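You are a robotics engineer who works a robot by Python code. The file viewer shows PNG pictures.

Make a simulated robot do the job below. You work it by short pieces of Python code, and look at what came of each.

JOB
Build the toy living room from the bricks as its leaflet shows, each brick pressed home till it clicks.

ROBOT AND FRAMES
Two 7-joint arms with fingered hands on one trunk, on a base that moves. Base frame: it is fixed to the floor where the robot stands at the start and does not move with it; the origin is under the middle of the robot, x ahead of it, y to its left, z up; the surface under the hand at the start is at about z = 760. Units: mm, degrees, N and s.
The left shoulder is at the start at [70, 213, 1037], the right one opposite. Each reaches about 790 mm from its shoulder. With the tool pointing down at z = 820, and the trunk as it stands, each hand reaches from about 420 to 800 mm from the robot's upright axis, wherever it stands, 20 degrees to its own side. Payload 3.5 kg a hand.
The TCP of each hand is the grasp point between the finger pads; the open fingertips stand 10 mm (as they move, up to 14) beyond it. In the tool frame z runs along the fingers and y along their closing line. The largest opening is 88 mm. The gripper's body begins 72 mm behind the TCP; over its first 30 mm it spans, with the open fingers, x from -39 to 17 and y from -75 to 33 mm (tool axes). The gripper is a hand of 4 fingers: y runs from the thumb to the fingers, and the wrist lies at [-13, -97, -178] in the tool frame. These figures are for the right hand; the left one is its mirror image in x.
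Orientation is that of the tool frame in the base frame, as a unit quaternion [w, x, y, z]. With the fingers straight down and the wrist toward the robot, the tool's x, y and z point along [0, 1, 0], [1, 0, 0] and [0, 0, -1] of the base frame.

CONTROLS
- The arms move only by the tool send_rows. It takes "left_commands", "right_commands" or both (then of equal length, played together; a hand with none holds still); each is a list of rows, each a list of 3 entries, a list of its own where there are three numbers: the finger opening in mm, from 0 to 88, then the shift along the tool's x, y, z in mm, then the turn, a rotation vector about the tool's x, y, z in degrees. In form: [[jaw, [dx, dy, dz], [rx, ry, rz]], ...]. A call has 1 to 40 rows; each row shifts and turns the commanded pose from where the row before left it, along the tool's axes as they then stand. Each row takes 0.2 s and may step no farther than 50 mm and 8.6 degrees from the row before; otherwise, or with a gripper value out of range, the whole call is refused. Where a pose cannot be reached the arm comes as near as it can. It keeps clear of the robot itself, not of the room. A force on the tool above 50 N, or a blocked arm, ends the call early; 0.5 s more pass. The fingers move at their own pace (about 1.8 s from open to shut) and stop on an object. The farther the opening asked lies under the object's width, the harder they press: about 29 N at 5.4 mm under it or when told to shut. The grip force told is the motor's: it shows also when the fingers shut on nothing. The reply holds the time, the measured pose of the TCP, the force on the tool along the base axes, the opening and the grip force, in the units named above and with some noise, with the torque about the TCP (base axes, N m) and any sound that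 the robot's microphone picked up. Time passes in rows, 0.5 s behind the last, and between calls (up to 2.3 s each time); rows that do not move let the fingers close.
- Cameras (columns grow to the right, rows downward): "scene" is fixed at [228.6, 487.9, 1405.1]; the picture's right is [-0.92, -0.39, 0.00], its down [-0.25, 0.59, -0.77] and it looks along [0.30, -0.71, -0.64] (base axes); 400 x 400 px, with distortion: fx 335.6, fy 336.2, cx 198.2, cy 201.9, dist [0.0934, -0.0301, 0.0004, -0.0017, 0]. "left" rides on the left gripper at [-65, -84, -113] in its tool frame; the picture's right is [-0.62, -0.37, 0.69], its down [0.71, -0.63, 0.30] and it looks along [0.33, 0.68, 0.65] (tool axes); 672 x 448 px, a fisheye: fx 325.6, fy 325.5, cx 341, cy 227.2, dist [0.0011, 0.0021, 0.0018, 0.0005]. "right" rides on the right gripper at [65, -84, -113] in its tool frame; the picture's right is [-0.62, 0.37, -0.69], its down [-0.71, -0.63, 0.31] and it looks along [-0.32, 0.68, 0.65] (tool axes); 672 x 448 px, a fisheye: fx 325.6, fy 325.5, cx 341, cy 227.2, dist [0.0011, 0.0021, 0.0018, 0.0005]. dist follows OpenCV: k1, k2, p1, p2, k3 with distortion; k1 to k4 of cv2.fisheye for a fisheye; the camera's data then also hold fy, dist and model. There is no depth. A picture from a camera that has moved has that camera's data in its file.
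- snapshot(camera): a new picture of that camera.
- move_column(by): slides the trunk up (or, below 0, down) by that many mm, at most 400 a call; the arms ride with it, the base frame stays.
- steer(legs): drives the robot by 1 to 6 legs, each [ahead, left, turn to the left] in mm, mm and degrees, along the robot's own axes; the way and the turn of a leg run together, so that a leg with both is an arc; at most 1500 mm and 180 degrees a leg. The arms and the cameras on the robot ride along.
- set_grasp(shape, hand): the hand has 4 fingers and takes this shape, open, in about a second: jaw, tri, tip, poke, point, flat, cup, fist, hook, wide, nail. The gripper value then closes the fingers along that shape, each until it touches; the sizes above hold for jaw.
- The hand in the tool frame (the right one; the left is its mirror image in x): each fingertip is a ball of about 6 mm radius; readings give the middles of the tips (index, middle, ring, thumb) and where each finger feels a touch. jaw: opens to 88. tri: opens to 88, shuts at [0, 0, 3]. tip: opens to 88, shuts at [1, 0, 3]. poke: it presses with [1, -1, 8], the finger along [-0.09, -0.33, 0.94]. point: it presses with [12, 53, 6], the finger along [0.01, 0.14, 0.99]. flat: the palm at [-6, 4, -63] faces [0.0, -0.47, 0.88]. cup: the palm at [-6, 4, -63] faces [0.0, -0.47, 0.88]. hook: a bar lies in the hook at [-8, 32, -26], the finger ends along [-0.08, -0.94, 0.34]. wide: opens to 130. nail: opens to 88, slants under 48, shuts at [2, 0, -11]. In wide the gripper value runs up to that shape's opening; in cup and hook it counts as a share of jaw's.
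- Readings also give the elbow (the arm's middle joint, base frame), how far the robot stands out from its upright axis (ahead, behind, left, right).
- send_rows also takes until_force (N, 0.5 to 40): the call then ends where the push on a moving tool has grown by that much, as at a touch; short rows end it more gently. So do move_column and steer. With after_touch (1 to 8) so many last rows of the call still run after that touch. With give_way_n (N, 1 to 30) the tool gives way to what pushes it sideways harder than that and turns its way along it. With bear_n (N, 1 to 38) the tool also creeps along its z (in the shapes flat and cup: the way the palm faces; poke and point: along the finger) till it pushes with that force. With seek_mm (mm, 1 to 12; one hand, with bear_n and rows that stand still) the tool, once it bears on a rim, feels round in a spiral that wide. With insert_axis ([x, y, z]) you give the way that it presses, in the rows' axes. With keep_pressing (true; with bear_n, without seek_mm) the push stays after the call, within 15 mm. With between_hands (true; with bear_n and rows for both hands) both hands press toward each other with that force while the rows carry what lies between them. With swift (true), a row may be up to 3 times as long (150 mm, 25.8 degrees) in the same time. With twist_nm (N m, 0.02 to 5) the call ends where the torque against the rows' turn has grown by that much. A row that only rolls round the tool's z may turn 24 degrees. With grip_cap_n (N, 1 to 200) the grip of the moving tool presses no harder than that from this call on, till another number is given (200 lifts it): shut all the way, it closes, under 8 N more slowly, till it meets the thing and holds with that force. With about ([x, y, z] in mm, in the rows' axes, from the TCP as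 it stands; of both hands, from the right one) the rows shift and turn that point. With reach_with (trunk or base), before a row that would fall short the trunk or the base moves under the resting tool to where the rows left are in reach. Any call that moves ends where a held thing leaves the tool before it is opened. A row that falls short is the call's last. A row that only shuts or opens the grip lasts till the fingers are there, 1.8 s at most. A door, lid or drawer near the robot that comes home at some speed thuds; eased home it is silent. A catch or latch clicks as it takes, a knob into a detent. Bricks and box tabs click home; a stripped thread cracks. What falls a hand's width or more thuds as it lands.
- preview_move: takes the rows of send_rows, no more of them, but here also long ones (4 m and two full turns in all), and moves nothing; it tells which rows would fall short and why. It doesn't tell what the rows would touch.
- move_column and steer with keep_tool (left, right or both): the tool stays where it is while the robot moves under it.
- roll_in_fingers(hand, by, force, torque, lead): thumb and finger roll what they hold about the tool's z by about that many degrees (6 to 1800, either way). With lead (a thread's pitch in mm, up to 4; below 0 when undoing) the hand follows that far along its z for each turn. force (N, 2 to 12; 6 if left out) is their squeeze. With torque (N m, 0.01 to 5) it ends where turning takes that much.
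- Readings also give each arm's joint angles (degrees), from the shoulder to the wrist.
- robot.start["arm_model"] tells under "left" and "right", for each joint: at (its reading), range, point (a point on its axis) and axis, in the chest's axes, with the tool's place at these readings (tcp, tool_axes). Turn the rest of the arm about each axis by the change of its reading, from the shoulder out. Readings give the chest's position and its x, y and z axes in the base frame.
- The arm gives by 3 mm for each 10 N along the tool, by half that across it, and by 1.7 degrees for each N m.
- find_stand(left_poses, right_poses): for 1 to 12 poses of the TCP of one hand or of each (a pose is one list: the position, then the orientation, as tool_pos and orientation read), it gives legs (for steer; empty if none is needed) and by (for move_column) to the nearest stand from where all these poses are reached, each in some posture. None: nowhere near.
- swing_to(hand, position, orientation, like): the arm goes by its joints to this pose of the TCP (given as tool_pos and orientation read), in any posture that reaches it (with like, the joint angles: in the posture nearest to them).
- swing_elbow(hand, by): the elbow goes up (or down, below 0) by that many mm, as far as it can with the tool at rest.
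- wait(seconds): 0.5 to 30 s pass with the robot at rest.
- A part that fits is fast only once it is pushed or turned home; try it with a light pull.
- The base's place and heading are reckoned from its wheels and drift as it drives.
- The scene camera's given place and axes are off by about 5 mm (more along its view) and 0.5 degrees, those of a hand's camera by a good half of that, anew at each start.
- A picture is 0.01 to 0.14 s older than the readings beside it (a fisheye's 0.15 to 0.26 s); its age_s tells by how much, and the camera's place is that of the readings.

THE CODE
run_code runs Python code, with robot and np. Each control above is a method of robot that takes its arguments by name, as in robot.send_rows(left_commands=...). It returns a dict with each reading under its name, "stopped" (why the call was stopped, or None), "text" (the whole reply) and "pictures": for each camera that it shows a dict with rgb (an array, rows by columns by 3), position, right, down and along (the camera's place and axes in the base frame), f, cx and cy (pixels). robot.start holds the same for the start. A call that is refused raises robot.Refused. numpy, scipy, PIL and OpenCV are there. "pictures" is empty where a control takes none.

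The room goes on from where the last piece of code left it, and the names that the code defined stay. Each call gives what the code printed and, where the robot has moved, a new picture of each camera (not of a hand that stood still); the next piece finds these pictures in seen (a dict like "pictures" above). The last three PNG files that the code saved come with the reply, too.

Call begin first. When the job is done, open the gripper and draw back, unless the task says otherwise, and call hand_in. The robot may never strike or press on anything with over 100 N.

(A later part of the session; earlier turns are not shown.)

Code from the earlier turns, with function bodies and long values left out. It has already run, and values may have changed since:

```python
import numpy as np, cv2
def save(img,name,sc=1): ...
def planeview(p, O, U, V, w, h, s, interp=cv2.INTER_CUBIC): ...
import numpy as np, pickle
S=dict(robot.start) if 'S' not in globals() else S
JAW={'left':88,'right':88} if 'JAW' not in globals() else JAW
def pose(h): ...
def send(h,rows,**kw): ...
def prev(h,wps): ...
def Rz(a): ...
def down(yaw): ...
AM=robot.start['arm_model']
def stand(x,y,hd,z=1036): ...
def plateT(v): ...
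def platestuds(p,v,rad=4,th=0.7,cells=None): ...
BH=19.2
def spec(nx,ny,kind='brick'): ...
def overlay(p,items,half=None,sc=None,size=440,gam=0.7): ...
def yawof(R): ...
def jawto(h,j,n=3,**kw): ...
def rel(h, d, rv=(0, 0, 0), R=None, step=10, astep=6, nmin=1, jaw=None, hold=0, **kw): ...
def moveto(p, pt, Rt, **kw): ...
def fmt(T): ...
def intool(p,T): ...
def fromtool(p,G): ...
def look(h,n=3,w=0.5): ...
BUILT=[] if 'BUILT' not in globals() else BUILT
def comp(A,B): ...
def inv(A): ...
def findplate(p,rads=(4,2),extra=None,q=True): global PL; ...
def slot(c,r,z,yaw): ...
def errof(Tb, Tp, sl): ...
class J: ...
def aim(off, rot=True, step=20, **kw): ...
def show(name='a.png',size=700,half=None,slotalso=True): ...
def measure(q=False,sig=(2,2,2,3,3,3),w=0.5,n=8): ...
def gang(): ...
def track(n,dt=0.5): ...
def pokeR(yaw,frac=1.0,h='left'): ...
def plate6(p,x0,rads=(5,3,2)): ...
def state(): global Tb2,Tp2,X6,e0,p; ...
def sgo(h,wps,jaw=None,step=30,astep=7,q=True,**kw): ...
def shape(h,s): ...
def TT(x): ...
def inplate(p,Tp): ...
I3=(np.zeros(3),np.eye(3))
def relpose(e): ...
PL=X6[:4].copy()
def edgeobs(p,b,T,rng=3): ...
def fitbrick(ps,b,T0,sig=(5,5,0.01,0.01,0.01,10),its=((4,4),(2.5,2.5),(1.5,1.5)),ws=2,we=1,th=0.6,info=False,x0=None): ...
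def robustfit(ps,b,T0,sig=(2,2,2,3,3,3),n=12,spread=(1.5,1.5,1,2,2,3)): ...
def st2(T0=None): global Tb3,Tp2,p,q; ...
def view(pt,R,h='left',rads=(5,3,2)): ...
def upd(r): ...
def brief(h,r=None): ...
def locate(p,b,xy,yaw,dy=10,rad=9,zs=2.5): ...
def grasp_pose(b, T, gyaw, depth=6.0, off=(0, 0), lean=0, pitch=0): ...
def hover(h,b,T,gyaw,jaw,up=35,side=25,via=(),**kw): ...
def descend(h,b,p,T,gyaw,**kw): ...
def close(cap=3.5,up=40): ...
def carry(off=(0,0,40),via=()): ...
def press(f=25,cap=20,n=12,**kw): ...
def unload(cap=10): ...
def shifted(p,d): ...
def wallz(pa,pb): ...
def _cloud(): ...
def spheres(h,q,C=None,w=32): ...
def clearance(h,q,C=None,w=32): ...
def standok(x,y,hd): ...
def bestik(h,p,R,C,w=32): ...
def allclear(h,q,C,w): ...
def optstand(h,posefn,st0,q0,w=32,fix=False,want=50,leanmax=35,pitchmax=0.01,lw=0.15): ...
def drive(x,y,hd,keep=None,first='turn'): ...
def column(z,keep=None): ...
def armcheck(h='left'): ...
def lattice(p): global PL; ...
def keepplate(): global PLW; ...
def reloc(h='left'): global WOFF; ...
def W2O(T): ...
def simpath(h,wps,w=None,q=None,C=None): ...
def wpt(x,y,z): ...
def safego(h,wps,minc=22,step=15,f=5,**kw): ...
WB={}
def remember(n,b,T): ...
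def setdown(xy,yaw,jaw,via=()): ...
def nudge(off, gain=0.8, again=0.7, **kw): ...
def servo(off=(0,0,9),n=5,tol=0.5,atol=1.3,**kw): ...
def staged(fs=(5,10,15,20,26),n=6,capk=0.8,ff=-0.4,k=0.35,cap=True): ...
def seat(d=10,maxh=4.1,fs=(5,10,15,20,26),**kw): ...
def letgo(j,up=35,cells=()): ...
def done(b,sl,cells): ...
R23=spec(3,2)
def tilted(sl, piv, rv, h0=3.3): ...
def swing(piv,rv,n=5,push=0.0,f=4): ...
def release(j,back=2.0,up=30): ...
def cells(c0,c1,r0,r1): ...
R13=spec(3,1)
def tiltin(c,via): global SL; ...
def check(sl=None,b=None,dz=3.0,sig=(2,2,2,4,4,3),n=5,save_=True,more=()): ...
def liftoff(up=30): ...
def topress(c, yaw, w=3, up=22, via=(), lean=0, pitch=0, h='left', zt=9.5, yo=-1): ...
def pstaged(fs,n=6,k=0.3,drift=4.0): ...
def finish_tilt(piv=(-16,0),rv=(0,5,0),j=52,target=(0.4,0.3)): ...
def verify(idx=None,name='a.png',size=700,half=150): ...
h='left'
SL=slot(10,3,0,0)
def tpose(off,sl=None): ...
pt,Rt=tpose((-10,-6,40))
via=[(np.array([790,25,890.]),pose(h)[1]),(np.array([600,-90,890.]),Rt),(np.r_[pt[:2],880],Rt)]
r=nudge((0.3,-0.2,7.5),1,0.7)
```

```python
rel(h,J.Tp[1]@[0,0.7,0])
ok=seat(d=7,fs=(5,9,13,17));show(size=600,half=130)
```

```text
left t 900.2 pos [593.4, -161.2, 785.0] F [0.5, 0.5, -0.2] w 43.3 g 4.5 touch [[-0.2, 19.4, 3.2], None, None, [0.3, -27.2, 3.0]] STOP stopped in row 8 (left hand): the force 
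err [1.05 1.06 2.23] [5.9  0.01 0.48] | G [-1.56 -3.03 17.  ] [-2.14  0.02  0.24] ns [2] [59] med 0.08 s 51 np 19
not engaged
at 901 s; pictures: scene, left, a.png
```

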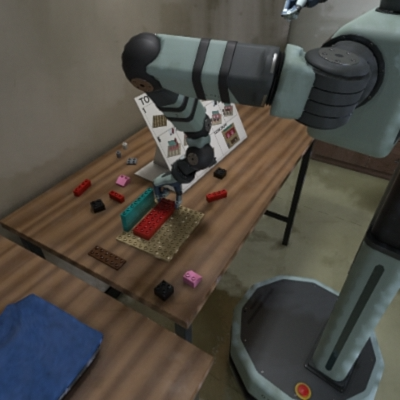

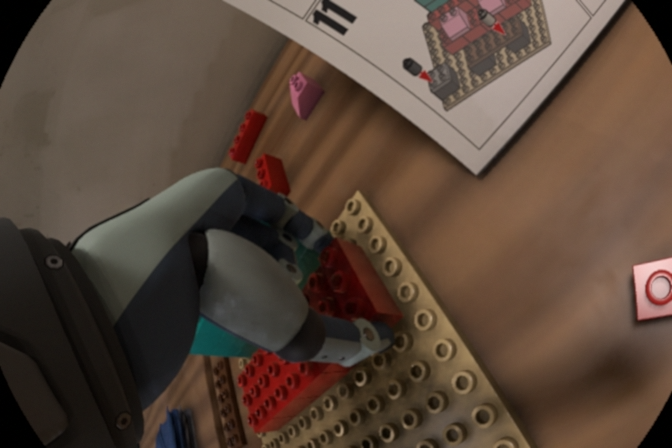

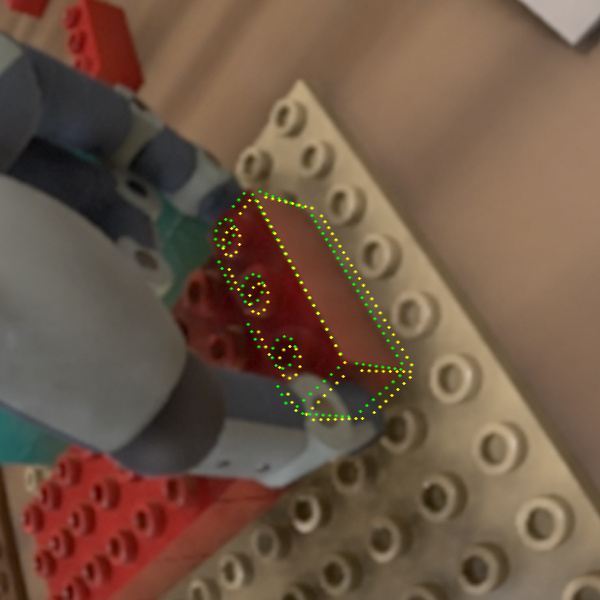

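```python
r=rel(h,J.Tp[1]@[0,1.3,0],step=0.5,until_force=3);brief(h,r);measure(n=4);show(size=600,half=130)
```

```text
left t 901.6 pos [594.0, -160.0, 784.6] F [-0.8, -1.2, 1.1] w 43.9 g 4.0 touch [[0.4, 19.9, 3.1], None, None, [1.6, -26.6, 2.5]] 
err [1.11 1.13 2.24] [3.47 0.08 0.32] | G [-1.86 -3.19 16.9 ] [-4.53 -0.01 -0.15] ns [1] [58] med 0.08 s 48 np 17
at 902 s; pictures: scene, a.png
```

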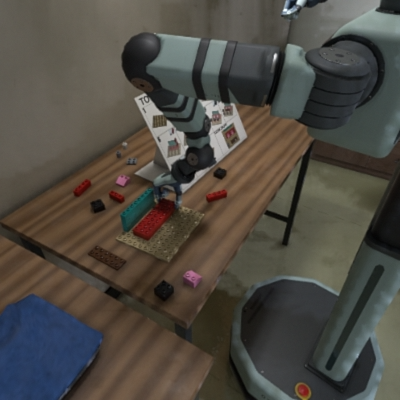

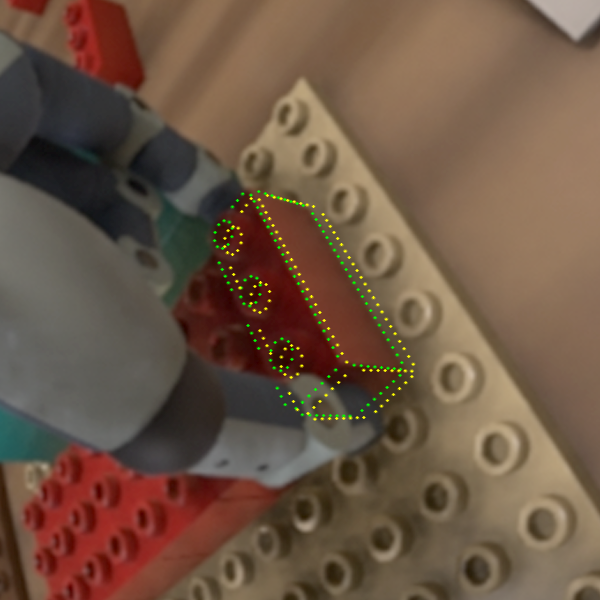

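```python
r=rel(h,J.Tp[1]@[0,0.9,0],step=0.5,until_force=3);brief(h,r);measure(n=4)
if abs(J.e[1][0])<3.2:
    ok=staged((5,9,13,17));print(ok);measure(n=4)
show(size=600,half=130)
```

```text
left t 902.9 pos [595.1, -158.7, 785.2] F [-0.5, -0.1, 0.6] w 43.9 g 4.0 touch [[-0.1, 19.8, 3.1], None, None, [0.3, -26.4, 3.4]] 
err [0.72 1.54 2.7 ] [ 1.38  0.05 -0.24] | G [-2.11 -2.98 16.94] [-6.61  0.   -0.71] ns [2] [58] med 0.08 s 53 np 19
left t 904.8 pos [593.6, -158.5, 783.9] F [0.3, 0.3, 5.0] w 41.8 g 6.0 touch [[0.1, 19.9, 3.2], None, None, [0.9, -27.3, 2.7]] 
left t 906.2 pos [591.9, -157.9, 781.3] F [0.4, -0.4, 8.7] w 42.2 g 7.2 touch [[1.5, 19.9, 2.8], None, None, [1.9, -26.6, 1.7]] 
left t 907.6 pos [593.4, -158.2, 780.7] F [-0.2, 1.0, 11.1] w 40.8 g 10.2 touch [[0.0, 22.6, 5.0], None, None, [-0.4, -28.1, 3.7]] 
left t 909.0 pos [593.9, -158.1, 780.3] F [2.4, 1.7, 15.1] w 40.8 g 13.6 touch [[0.4, 21.1, 4.1], None, None, [-0.8, -30.6, 4.8]] 
False
err [ 1.13  1.1  -0.13] [-0.92 -0.62  0.04] | G [-2.44 -3.39 14.75] [-9.   -0.49 -0.48] ns [2] [53] med 0.11 s 48 np 17
at 910 s; pictures: scene, left, a.png
```

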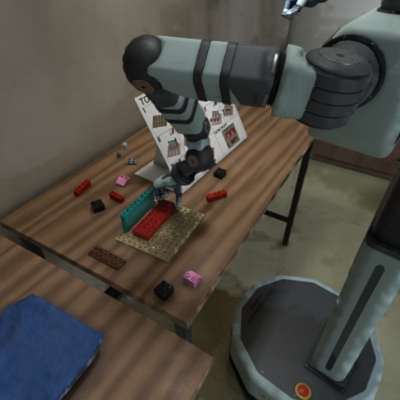

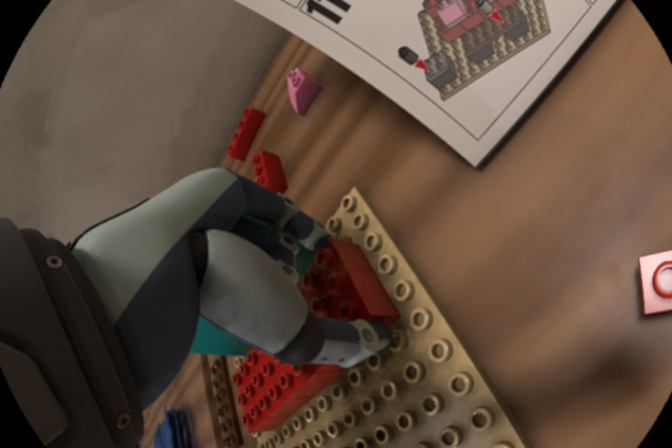

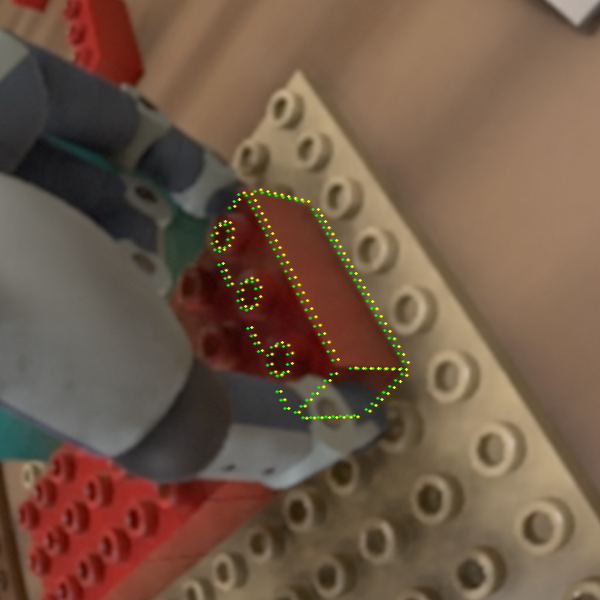

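```python
ok=staged((17,21),n=7,capk=0.9,ff=0);print(ok);measure(n=4);show(size=600,half=130);print(S['left_fingertips'],S['left_moment'] if 'left_moment' in S else '')
```

```text
left t 911.1 pos [594.5, -158.4, 779.7] F [0.3, 1.6, 15.8] w 40.6 g 15.5 touch [[-1.2, 21.4, 5.0], None, None, [0.0, -30.0, 3.8]] 
left t 912.7 pos [594.3, -159.0, 779.4] F [0.4, -0.5, 19.4] w 39.4 g 19.3 touch [[0.1, 21.2, 5.4], None, None, [0.4, -30.0, 4.2]] 
False
plate lost, wide search
Traceback (most recent call last):
  File "code140", line 1, in <module>
    ok=staged((17,21),n=7,capk=0.9,ff=0);print(ok);measure(n=4);show(size=600,half=130);print(S['left_fingertips'],S['left_moment'] if 'left_moment' in S else '')
                                                   ~~~~~~~^^^^^
RuntimeError: few plate studs 12
at 913 s; pictures: scene
```

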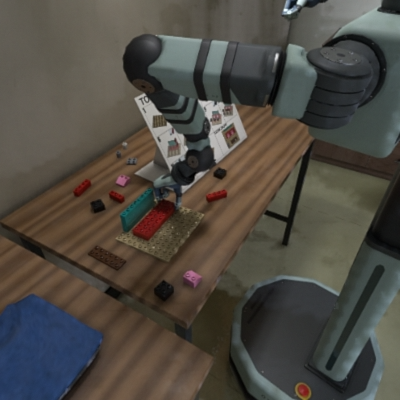

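```python
unload(7);r=jawto(h,52,2);brief(h,r);r=rel(h,[0,-2,6],step=2,until_force=3);brief(h,r);r=rel(h,[-3,-2,26],step=6,until_force=3);brief(h,r)
r=rel(h,[-15,45,20],step=12);p=look(h);save(p['rgb'],'l.png')
print(len(platestuds(p,PL,4,0.7)),len(platestuds(p,PL,4,0.5)))
```

```text
left t 915.0 pos [592.3, -157.9, 780.0] F [0.9, -0.5, 2.3] w 42.0 g 6.9 touch [[-0.7, 21.0, 4.3], None, None, [-0.2, -25.9, 2.1]] 
left t 916.5 pos [590.9, -155.9, 780.6] F [-0.6, 0.5, 3.6] w 51.0 g 0.1 touch [[-3.1, 32.4, 9.3], None, None, None] 
left t 917.8 pos [593.2, -159.6, 785.4] F [0.3, -0.2, -0.4] w 55.0 g 0.1 touch None 
left t 919.2 pos [590.4, -161.7, 810.9] F [0.5, 0.2, -0.2] w 55.0 g 0.1 touch None 
58 58
at 921 s; pictures: scene, left, l.png
```

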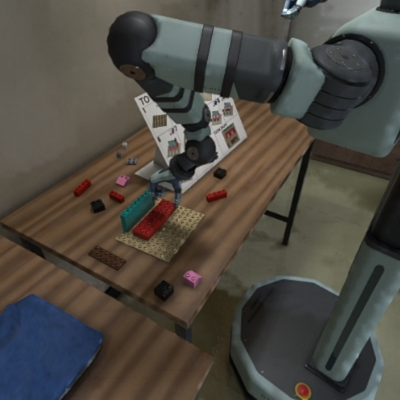

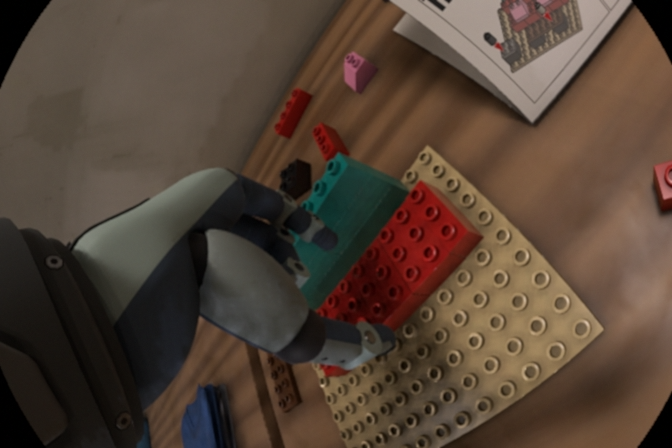

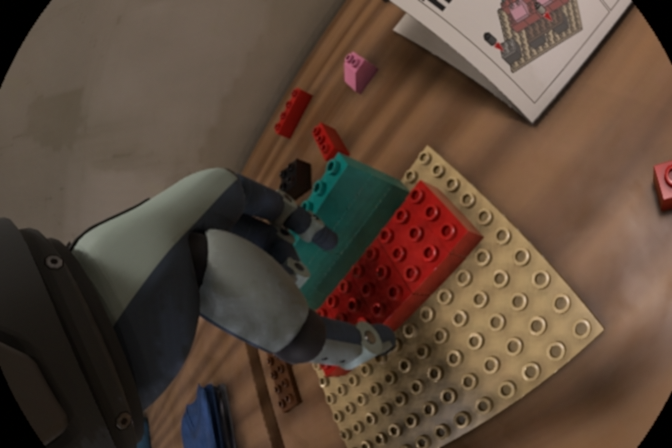

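```python
e=check(dz=1.0)
q=J.q
T,I=robustfit([q],R23,BUILT[-1][1],sig=(2,2,2,4,4,3),n=3,spread=(1,1,1,3,3,2));print([np.round(B[1][0],1) for B in BUILT[-4:]]);print('ref',errof(T,I3,BUILT[-1][1]))
```

```text
check [ 1.08  0.42 -0.32] [-0.7  -0.77  0.37] [3] s 62 np 51 PL [571.21 -84.7  769.51  -4.83]
[array([24.2, 48.4, -4.5]), array([24.2, 16.1, -4.5]), array([ 24.2, -16.1,  -4.5]), array([ 24.2, -48.4,  -4.5])]
ref (array([ 0.77, -0.3 , -0.96]), array([-1.4 , -0.35, -0.01]))
at 922 s; pictures: scene, a.png
```

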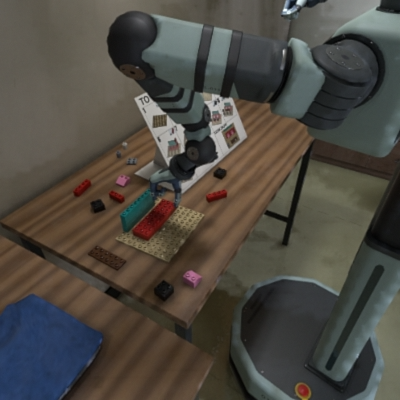

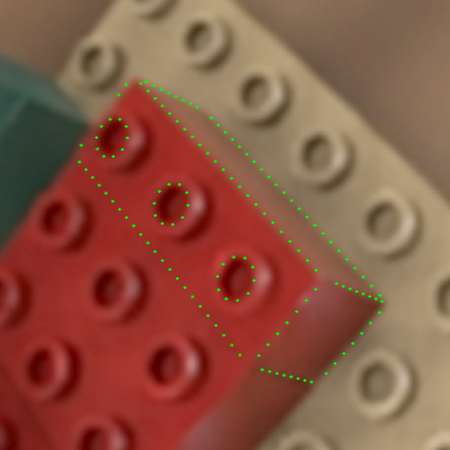

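```python
def regrip(b,sl,gyaw,depth=2.5,lean=0,off=(2,0),jaw=54,dz=0.6,pre=(-3,-3,30),via=(),pitch=0):
    T=comp(plateT(PL),(sl[0]+[0,0,dz],sl[1]));pt,R=grasp_pose(b,T,gyaw,depth=depth,lean=lean,off=off,pitch=pitch);Rp=plateT(PL)[1]
    sgo(h,list(via)+[(pt+Rp@np.array(pre,float),R)],jaw=jaw,step=15,until_force=3)
    p=look(h);Tp,n=findplate(p,(4,2),extra=(b,T));T=comp(plateT(PL),(sl[0]+[0,0,dz],sl[1]));pt,R=grasp_pose(b,T,gyaw,depth=depth,lean=lean,off=off,pitch=pitch)
    r=moveto(p,pt+[0,0,10],R,step=5,until_force=2.5);brief(h,r)
    if r['stopped']: raise RuntimeError('touched')
    p=look(h);Tb,I=robustfit([p],b,T,sig=(2,2,1,1,1,2),n=3);print('brick vs plate estimate',Tb[0]-T[0],I['ns'],'np',n)
    pt,R=grasp_pose(b,((T[0]+Tb[0])/2,T[1]),gyaw,depth=depth,lean=lean,off=off,pitch=pitch)
    r=moveto(p,pt,R,step=3,until_force=2.5);brief(h,r)
    if r['stopped']: raise RuntimeError('touched')
    J.G=comp(inv((pt,R)),((T[0]+Tb[0])/2,T[1]))
regrip(R13,SL,0,lean=8)
r=jawto(h,0,1,grip_cap_n=6);r=jawto(h,0,3,grip_cap_n=13);brief(h,r)
p=look(h);T,I=robustfit([p],J.b,fromtool(p,J.G),sig=(3,3,2,2,2,2),n=4);J.G=intool(p,T);print(J.G[0],gang())
```

```text
left t 926.1 pos [591.0, -158.9, 795.7] F [-0.1, -0.4, 0.1] w 55.8 g 0.2 touch None 
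brick vs plate estimate [ 0.69  1.51 -0.2 ] [3] np 26
left t 927.8 pos [592.0, -160.4, 785.6] F [0.4, 1.5, -0.1] w 55.8 g 0.1 touch [None, None, None, [-0.6, -27.7, 2.1]] 
left t 930.1 pos [592.1, -160.7, 785.5] F [0.3, 1.0, 0.1] w 39.6 g 13.0 touch [[1.1, 22.1, 2.7], None, None, [0.8, -25.4, 2.6]] 
[-1.79 -2.35 19.61] [-9.37 -0.    0.35]
at 931 s; pictures: scene, left
```

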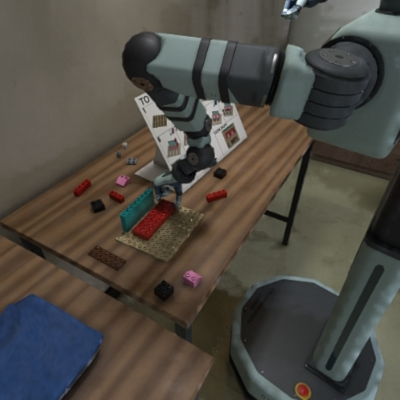

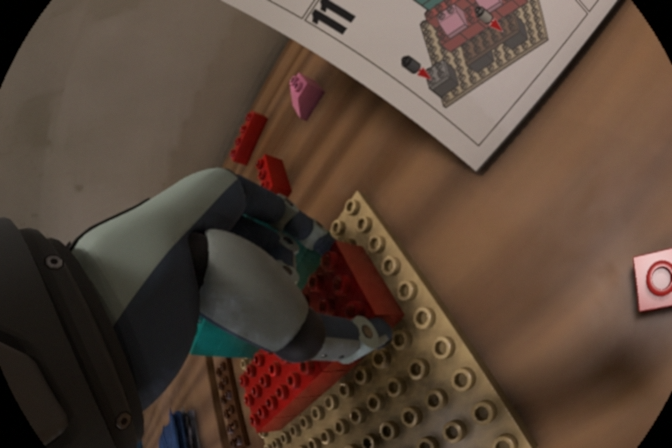

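```python
def staged(fs=(5,10,15,20,26),n=6,capk=0.8,ff=-0.4,k=0.35,cap=True,capmin=6):
    h=J.h;F=np.zeros(3)
    for i,f in enumerate(fs):
        R=pose(h)[1];ax=R.T@[0,0,-1.];d=np.clip(F*[1,1,0]*k,-1.2,1.2)+(R[:,1]*[1,1,0]*ff if i else 0)
        rows=[[JAW[h],[float(v) for v in R.T@d/2],[0,0,0]]]*2+[[JAW[h],[0,0,0],[0,0,0]]]*(n-2)
        r=send(h,rows,bear_n=f,insert_axis=[float(v) for v in ax],**({'grip_cap_n':max(capmin,capk*f)} if cap else {}));brief(h,r)
        F=np.array(r.get(h+'_mean force',r[h+'_contact_force']))
        if 'click' in r['text']: return True
    return False
ok=staged((7,12,16),capk=1.0,capmin=13);print(ok)
```

```text
left t 932.0 pos [594.1, -159.5, 784.6] F [-0.6, 0.7, 6.6] w 39.5 g 12.9 touch [[0.7, 20.8, 3.1], None, None, [1.0, -25.7, 1.8]] 
  >> t=933.5 heard: click
left t 933.5 pos [594.2, -161.0, 783.4] F [-3.0, 1.1, 10.9] w 39.5 g 12.6 touch [[1.1, 21.1, 2.7], None, None, [1.7, -26.4, 1.6]] 
True
at 934 s; pictures: scene
```

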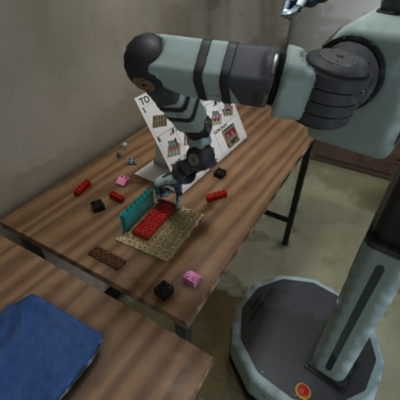

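```python
unload(7);r=jawto(h,52,2);brief(h,r);r=rel(h,[0,-1,8],step=2,until_force=3);brief(h,r);r=rel(h,[-4,-2,30],step=6,until_force=3)
done(R13,SL,cells(10,10,2,4));del WB['r13a']
r=rel(h,[-10,40,25],step=12);e=check(dz=0)
b,T=WB['r13b'];T=W2O(T)
pt,R=grasp_pose(b,T,0,depth=3.5,lean=3)
via=[(np.array([590,-100,895.]),pose(h)[1]),(np.array([745,-100,890.]),R)]
simpath(h,via+[(pt+[0,20,45],R),(pt,R)],w=62)
```

```text
left t 935.4 pos [592.3, -158.8, 784.6] F [0.7, -0.9, 2.2] w 40.0 g 7.4 touch [[1.4, 22.4, 4.2], None, None, [0.7, -26.1, 2.9]] 
left t 937.0 pos [592.6, -158.7, 784.1] F [0.4, 0.5, 0.9] w 54.7 g 0.1 touch None 
left t 938.3 pos [593.0, -161.2, 791.5] F [0.1, -0.2, -0.2] w 54.4 g 0.0 touch None 
check [ 1.32  0.61 -1.82] [ 0.5  -0.66  0.37] [3] s 61 np 51 PL [572.08 -85.2  769.77  -4.56]
0 [123.0, 44.0, 30.0, 135.0, 55.0, 43.0, -3.0] e 0 leaf fing 122 wall fing 332 low palm 154
1 [117.0, 47.0, 32.0, 99.0, 29.0, 18.0, -41.0] e 0 leaf cam 97 wall fing 173 low palm 171
2 [104.0, 40.0, 33.0, 90.0, 21.0, 21.0, -40.0] e 0 leaf cam 57 wall fing 163 low palm 104
3 [95.0, 35.0, 35.0, 83.0, 18.0, 22.0, -39.0] e 0 leaf cam 32 wall fing 161 low palm 59
at 942 s; pictures: scene, left, a.png
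```

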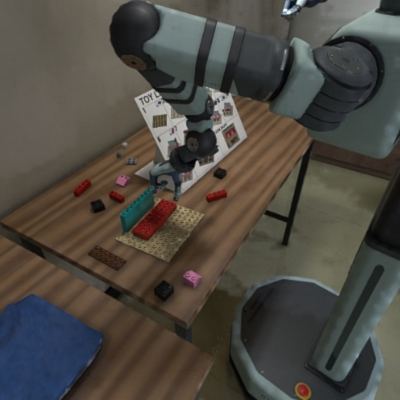

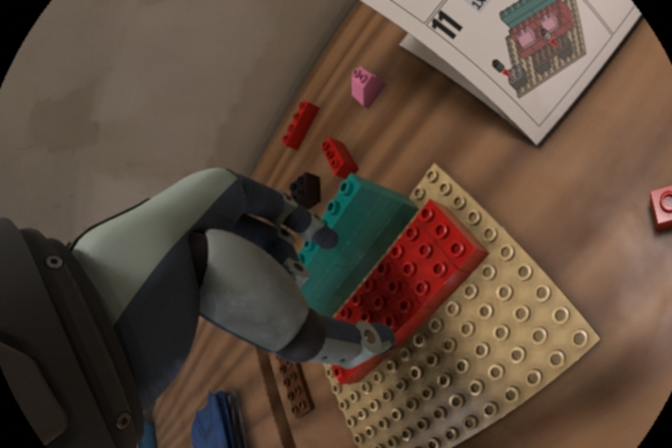

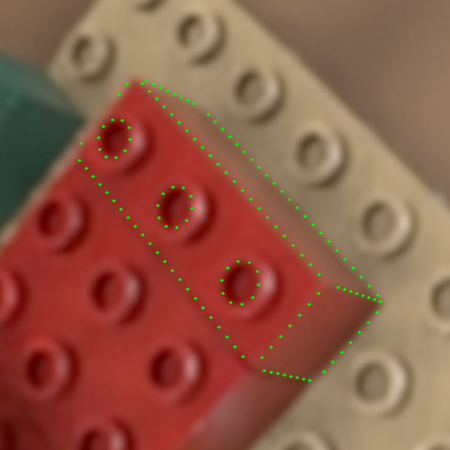

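```python
p=hover(h,b,T,0,62,up=45,side=20,via=via,depth=3.5,lean=3)
T=locate(p,b,T[0][:2],yawof(T[1]),8,9)
save(np.hstack([overlay(p,[(b,T)],size=448),p['rgb']]),'a.png')
pt,R=grasp_pose(b,T,0,depth=3.5,lean=3);simpath(h,[(pt,R)],w=62)
```

```text
found [ 750.33 -139.8   757.82] yaw -11.01 tilt [0. 0.] c 0.88 [3] [85] med 0.11 s 84
0 [96.0, 35.0, 34.0, 84.0, 19.0, 23.0, -38.0] e 0 leaf cam 32 wall fing 162 low palm 58
at 945 s; pictures: scene, left, a.png
```

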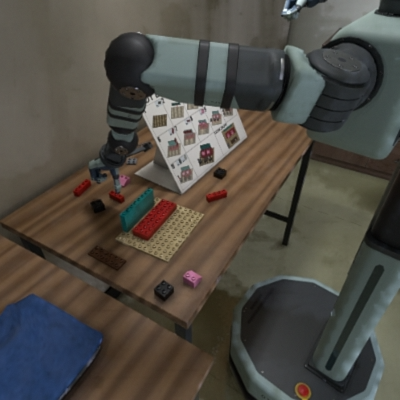

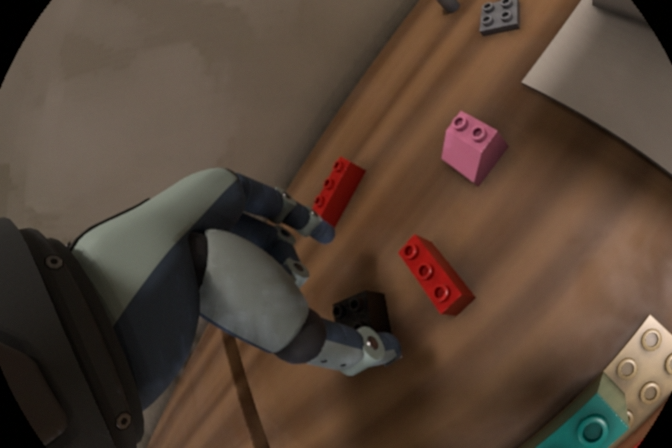

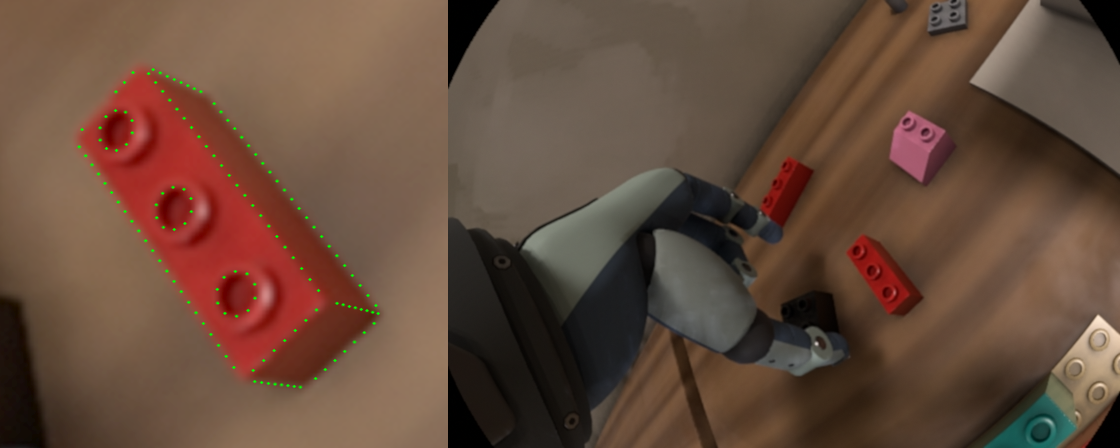

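```python
descend(h,b,p,T,0,depth=4,lean=3,off=(1.5,0))
close(4,45)
SL=slot(10,3,BH,0);J.sl=SL
pt,Rt=tpose((-6,-3,35))
via=[(np.array([745,-100,890.]),pose(h)[1]),(np.array([600,-110,890.]),Rt),(np.r_[pt[:2],880],Rt)]
simpath(h,via+[(pt,Rt),tpose((0,0,0))])
```

```text
above [ 749.97 -139.43  758.67] yaw -11.23 tilt [ 0. -0.] [3] s 69
down [ 750.   -138.58  758.86] yaw -11.11 tilt [ 0. -0.] [3] s 60 G [-1.68 -3.52 17.74]
left t 951.9 pos [753.6, -139.2, 776.5] F [0.1, -0.1, -0.5] w 43.3 g 4.6 touch [[0.2, 23.9, 3.2], None, None, [0.2, -24.6, 3.3]] 
left t 954.5 pos [754.1, -139.3, 821.1] F [-0.3, -0.2, -0.2] w 43.3 g 4.2 touch [[0.0, 22.0, 2.9], None, None, [0.5, -23.8, 2.6]] 
held G [-1.36 -0.11 17.81] [-3.16 -0.58 -1.44] [3] s 56
0 [116.0, 47.0, 33.0, 99.0, 30.0, 19.0, -41.0] e 0 leaf cam 58 wall palm 171 low palm 126
1 [123.0, 48.0, 31.0, 133.0, 49.0, 41.0, -8.0] e 0 leaf cam 104 wall palm 207 low palm 171
2 [116.0, 31.0, 36.0, 133.0, 57.0, 42.0, 14.0] e 0 leaf fing 82 wall palm 330 low palm 161
3 [108.0, 30.0, 35.0, 127.0, 52.0, 48.0, 10.0] e 0 leaf fing 73 wall palm 331 low palm 119
4 [103.0, 30.0, 33.0, 122.0, 45.0, 50.0, 3.0] e 0 leaf palm 70 wall palm 325 low palm 84
at 955 s; pictures: scene, left, a.png
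```

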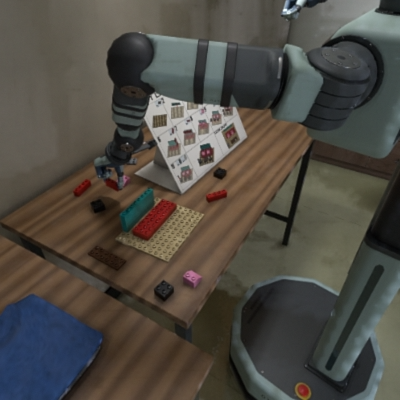

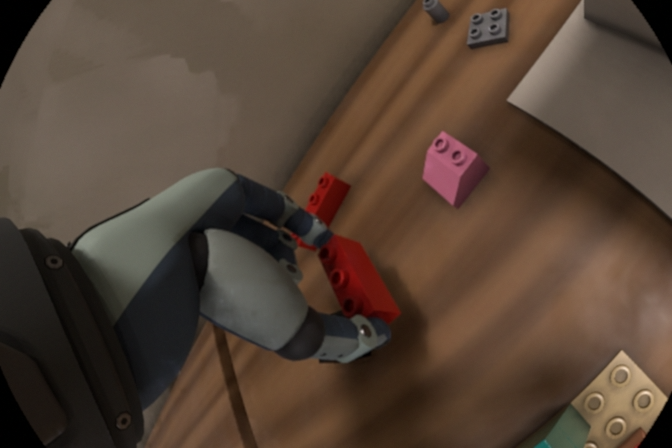

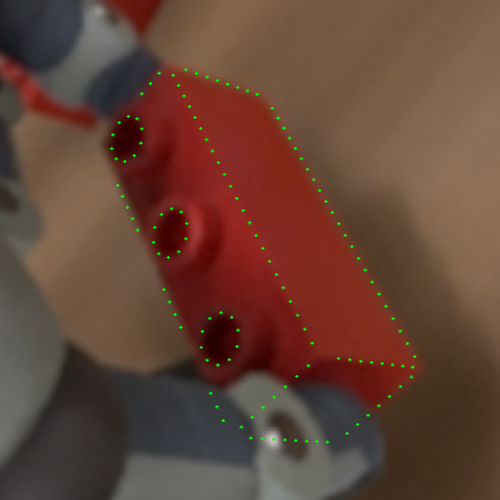

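```python
carry((-6,-3,35),via=via);measure()
aim((-2,-1,16),step=8,until_force=3);measure(n=4)
print(servo((0.8,0.6,7.5),n=3));show(size=600,half=130);brief(h)
```

```text
err [-5.28 -3.71 33.82] [-0.39  0.05  0.8 ] | G [-1.64 -0.23 17.14] [-3.74 -0.62 -0.61] ns [3] [59] med 0.16 s 49 np 33
err [-2.47 -0.05 15.8 ] [ 0.17 -0.66  0.05] | G [-1.62 -0.12 17.15] [-3.58 -0.98 -0.76] ns [3] [59] med 0.15 s 47 np 30
err [0.8  0.32 7.49] [-0.14  0.22 -0.41] | G [-1.47 -0.02 17.41] [-3.65 -0.86 -0.71] ns [3] [61] med 0.15 s 47 np 27
True
left t 962.0 pos [593.0, -158.6, 809.2] F [0.7, -0.6, 0.2] w 43.3 g 4.1 touch [[0.4, 23.2, 2.5], None, None, [-0.7, -24.1, 2.1]]
at 962 s; pictures: scene, left, a.png
```

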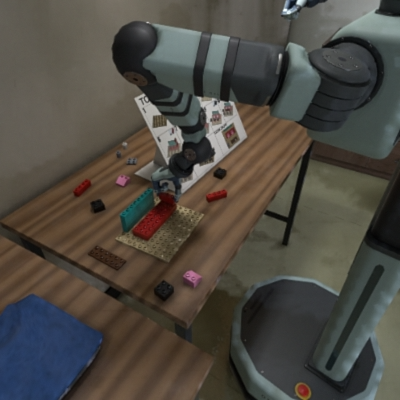

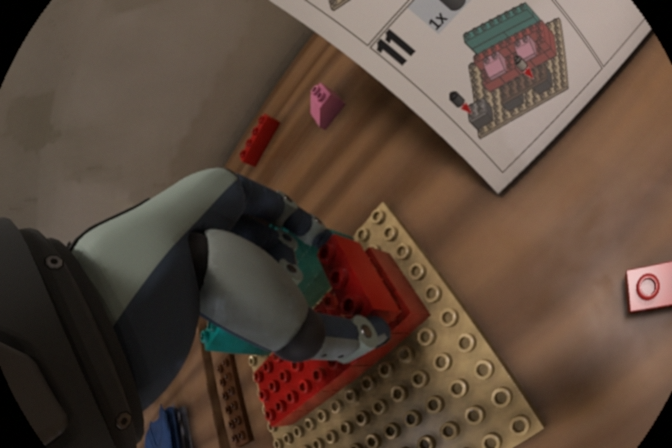

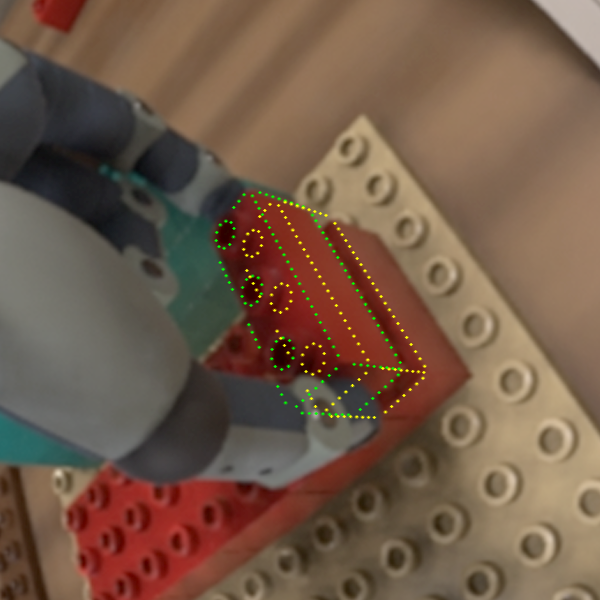

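```python
rel(h,J.Tp[1]@[0,0.5,0])
ok=seat(d=7,fs=(5,9,13,16),capk=1.0,capmin=7);show(size=600,half=130)
```

```text
left t 964.7 pos [592.5, -158.5, 804.3] F [0.0, 0.8, 1.0] w 43.3 g 4.1 touch [[0.6, 22.4, 3.3], None, None, [0.8, -24.4, 1.8]] STOP stopped in row 8 (left hand): the force 
err [1.19 0.86 2.07] [ 0.23 -0.08 -0.5 ] | G [-1.09  0.04 17.37] [-3.26 -1.14 -0.68] ns [3] [59] med 0.10 s 46 np 26
left t 966.5 pos [591.9, -159.4, 803.1] F [-1.1, 0.6, 4.1] w 42.7 g 6.8 touch [[-0.2, 23.2, 3.5], None, None, [0.0, -24.2, 2.5]] 
left t 967.9 pos [591.1, -158.2, 801.7] F [-0.5, 0.3, 5.5] w 41.6 g 9.5 touch [[0.6, 24.3, 3.8], None, None, [1.3, -23.2, 2.0]] 
  >> t=969.3 heard: click
left t 969.3 pos [591.7, -158.8, 798.7] F [-0.5, 0.8, 12.6] w 41.1 g 13.4 touch [[1.6, 22.5, 3.1], None, None, [0.5, -24.0, 2.5]] 
CLICK
err [ 2.39  1.92 -2.2 ] [ 0.59 -1.08 -0.83] | G [ 0.64  1.47 16.11] [-2.92 -1.73 -0.96] ns [2] [41] med 0.15 s 29 np 23
at 970 s; pictures: scene, left, a.png
```

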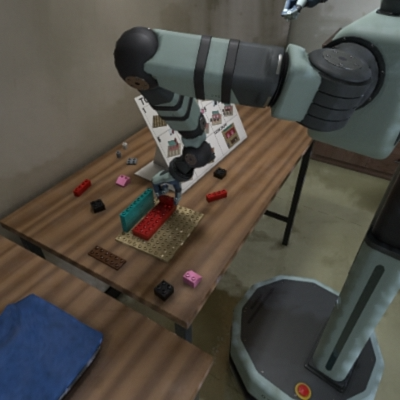

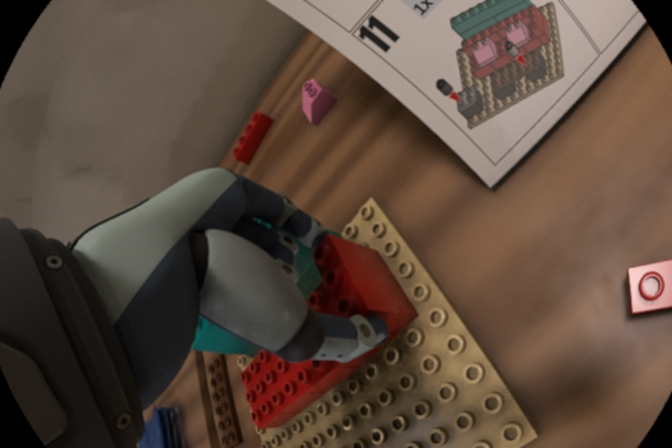

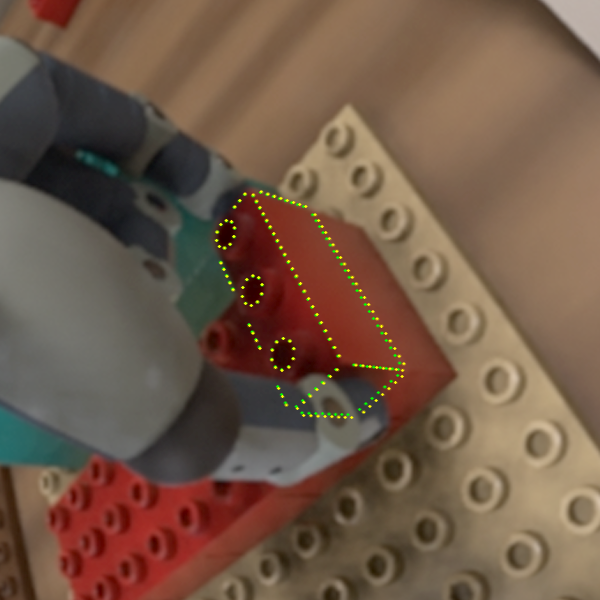

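```python
unload(7);r=jawto(h,53,2);brief(h,r);r=rel(h,[0,-1,8],step=2,until_force=3);brief(h,r);r=rel(h,[-4,-2,30],step=6,until_force=3)
done(R13,SL,cells(10,10,2,4));del WB['r13b']
r=rel(h,[-20,45,25],step=12);verify([8,9],'v.png',size=500)
r=rel(h,[-50,0,10],step=15)
ims=[]
for w in (14,60):
    jawto(h,w,4);p=look(h);a,A=p['tool'];print(w,[np.round(A.T@(np.array(f)-a),1) for f in S['left_fingertips']],S['left_fingertips'])
    im=planeview(p,a+A@[-2,-50,-80],A[:,1],A[:,2],110,100,6);im=(255*(im/255.)**0.7).astype(np.uint8).copy()
    for y in range(-50,61,10):
        for z in range(-80,21,10): cv2.drawMarker(im,((y+50)*6,(z+80)*6),(255,255,0) if y and z else (255,0,0),0,5,1)
    ims.append(im)
save(np.hstack(ims),'f.png')
```

```text
left t 971.6 pos [591.2, -156.1, 800.8] F [1.1, -0.2, 1.7] w 41.8 g 7.4 touch [[0.4, 24.5, 3.5], None, None, [0.0, -22.9, 2.7]] 
left t 973.4 pos [591.5, -158.4, 799.3] F [-0.2, -0.3, 0.5] w 55.2 g 0.0 touch None 
left t 974.9 pos [591.5, -159.1, 807.7] F [-0.3, -0.7, 1.5] w 55.2 g 0.1 touch None 
plate 53 [572.77 -85.02 769.65  -4.34]
  >> t=979.8 left hand out of reach, approached as far as the arm can: row 4 (row 4: joint 4 at its end (1 is at the shoulder); short by 14.0 mm and 0.0 degrees)
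14 [array([  41.2, -525.1,  880.2]), array([  24.5, -515.3,  921.3]), array([  21.5, -500.8,  928.4]), array([  16.2, -522.6,  878. ])] [[-1.1, 11.7, 2.5], [7.0, -3.1, -39.7], [21.2, -6.7, -47.2], [-0.3, -13.5, 3.2]]
60 [array([  65.3, -526.1,  881. ]), array([  24.5, -515.3,  921.3]), array([  21.5, -500.8,  928.4]), array([  -7.4, -521.1,  877.3])] [[-0.5, 35.9, 3.1], [7.0, -3.1, -39.7], [21.2, -6.7, -47.2], [-0.3, -37.1, 2.5]]
at 984 s; pictures: scene, left, v.png, f.png
```

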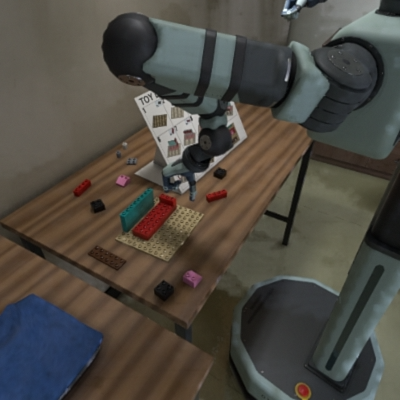

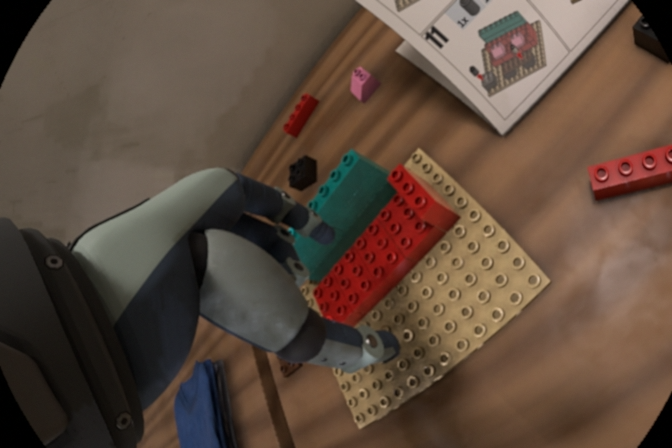

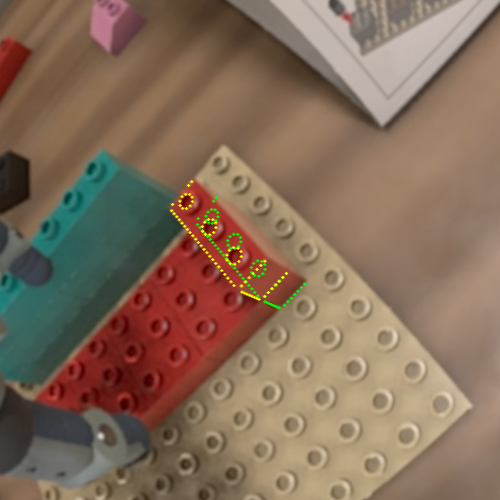

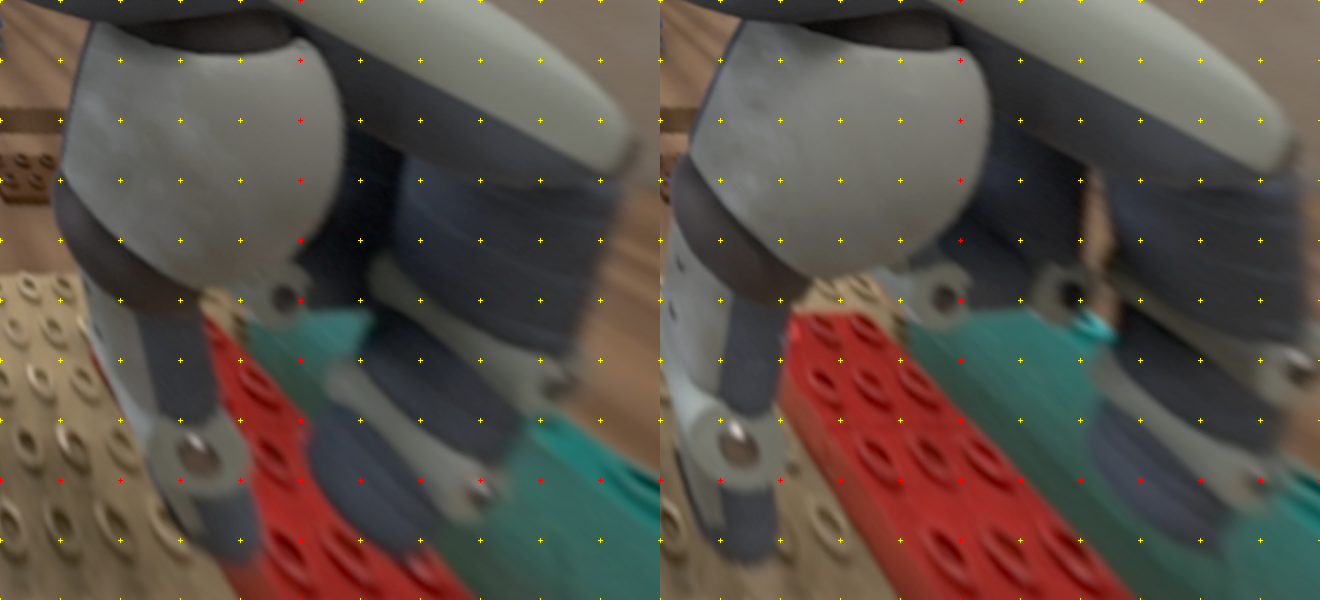

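```python
R14=spec(4,1)
b,T=WB['r14far'];T=W2O(T);print(b,fmt(T))
for z in (1190,1150,1110):
    C=stand(*S['robot x, y, heading'],z)
    pt,R=grasp_pose(b,T,-90,depth=3);print(z,'far',bestik(h,pt,R,C,30))
    Tn=W2O((np.array([481.6,-260.5,759]),Rz(48.4)));pt,R=grasp_pose(b,Tn,-90,depth=3);print(z,'near',bestik(h,pt,R,C,30))
pt,R=grasp_pose(b,T,-90,depth=3)
via=[(np.array([600,-90,895.]),down(-4)),(np.array([820,-90,885.]),R)]
simpath(h,via+[(pt+[0,20,45],R),(pt,R)],w=34);print(prev(h,via+[(pt+[0,20,45],R),(pt,R)]))
print(AM['left']['range'])
```

```text
{'nx': 4, 'ny': 1, 'kind': 'brick', 'H': 19.2} [ 869.57 -135.83  759.  ] yaw 92.09 tilt [-0.  0.]
1190 far (np.float64(33.21985392945737), array([ 72.92,  19.32,  72.32,  23.57,  32.82,   4.24, -60.14]), 'leaf cam 84 wall palm 52 low palm 59')
1190 near (np.float64(33.202058939018), array([ 69.68,  46.46,  59.79, 127.81,  11.84,  57.56, -78.52]), 'leaf fing 63 wall palm 416 low palm 59')
1150 far (np.float64(33.20881519469526), array([ 91.71,  15.79,  18.41,  45.32,  16.35,  -7.46, -12.31]), 'leaf cam 84 wall palm 52 low palm 59')
1150 near (np.float64(33.203512299816225), array([102.61,  23.64,  28.88, 134.33,  10.08,  56.27, -43.55]), 'leaf fing 63 wall upper 393 low palm 59')
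1110 far (np.float64(33.20593113685936), array([ 99.31,  16.87,  17.42,  52.57,  17.99,  -7.53, -12.17]), 'leaf cam 84 wall palm 52 low palm 59')
1110 near (-999, None, '')
0 [120.0, 66.0, 39.0, 133.0, 51.0, 41.0, -25.0] e 0 leaf fing 144 wall palm 368 low palm 160
1 [104.0, 41.0, 46.0, 76.0, 37.0, 12.0, -36.0] e 0 leaf cam 79 wall palm 135 low palm 167
2 [88.0, 26.0, 46.0, 45.0, 29.0, 0.0, -37.0] e 0 leaf cam 84 wall palm 55 low palm 104
3 [79.0, 18.0, 46.0, 31.0, 26.0, -3.0, -37.0] e 0 leaf cam 84 wall palm 52 low palm 59
every row is in reach
left fingertips at the last pose, as now bent (base frame): [[906.0, -137.0, 772.0], [867.0, -131.0, 815.0], [863.0, -117.0, 822.0], [833.0, -139.0, 772.0]]
[[-66.0, 170.0], [-23.0, 147.0], [-147.0, 147.0], [2.0, 144.0], [-84.0, 84.0], [-115.0, 115.0], [-172.0, 172.0]]
at 984 s; pictures: scene
```

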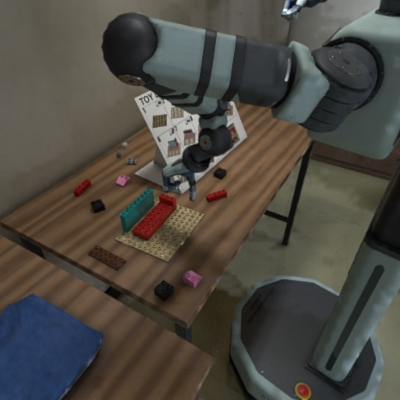

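```python
b=R14;T=W2O((np.array([481.6,-260.5,759]),Rz(48.4)));pt,R=grasp_pose(b,T,-90,depth=3);print(pose(h)[0],pt)
via=[(np.array([520,-200,860.]),down(-30))]
d=R[:,0]*20
simpath(h,via+[(pt+d+[0,0,45],R),(pt,R)],w=34);print(prev(h,via+[(pt+d+[0,0,45],R),(pt,R)]))
```

```text
[ 531.2 -116.1  870. ] [ 483.11 -264.59  778.2 ]
0 [60.0, 60.0, 100.0, 140.0, 64.0, 53.0, -43.0] e 8 leaf fing 84 wall palm 388 low palm 141
1 [52.0, 54.0, 97.0, 134.0, 46.0, 56.0, -69.0] e 0 leaf fing 77 wall palm 405 low palm 104
2 [45.0, 51.0, 90.0, 128.0, 20.0, 59.0, -91.0] e 0 leaf fing 63 wall palm 416 low palm 59
every row is in reach
left fingertips at the last pose, as now bent (base frame): [[508.0, -289.0, 773.0], [484.0, -258.0, 816.0], [491.0, -246.0, 823.0], [454.0, -240.0, 774.0]]
at 984 s; pictures: scene
```

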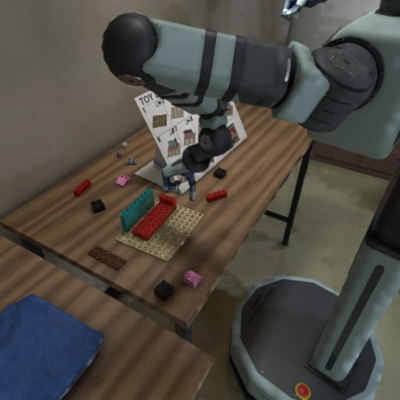

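```python
p=hover(h,b,T,-90,32,up=45,side=20,via=[(np.array([530,-200,850.]),down(-30))],depth=3)
T=locate(p,b,T[0][:2],yawof(T[1]),8,9);armcheck()
save(np.hstack([overlay(p,[(b,T)],size=448),p['rgb']]),'a.png')
```

```text
found [ 480.82 -260.69  757.77] yaw 48.54 tilt [-0. -0.] c 0.81 [4] [71] med 0.13 s 79
left [91.6, 42.9, 47.6, 134.7, 23.8, 53.9, -55.7] leaf fing 78 wall palm 406 low palm 105
at 987 s; pictures: scene, left, a.png
```

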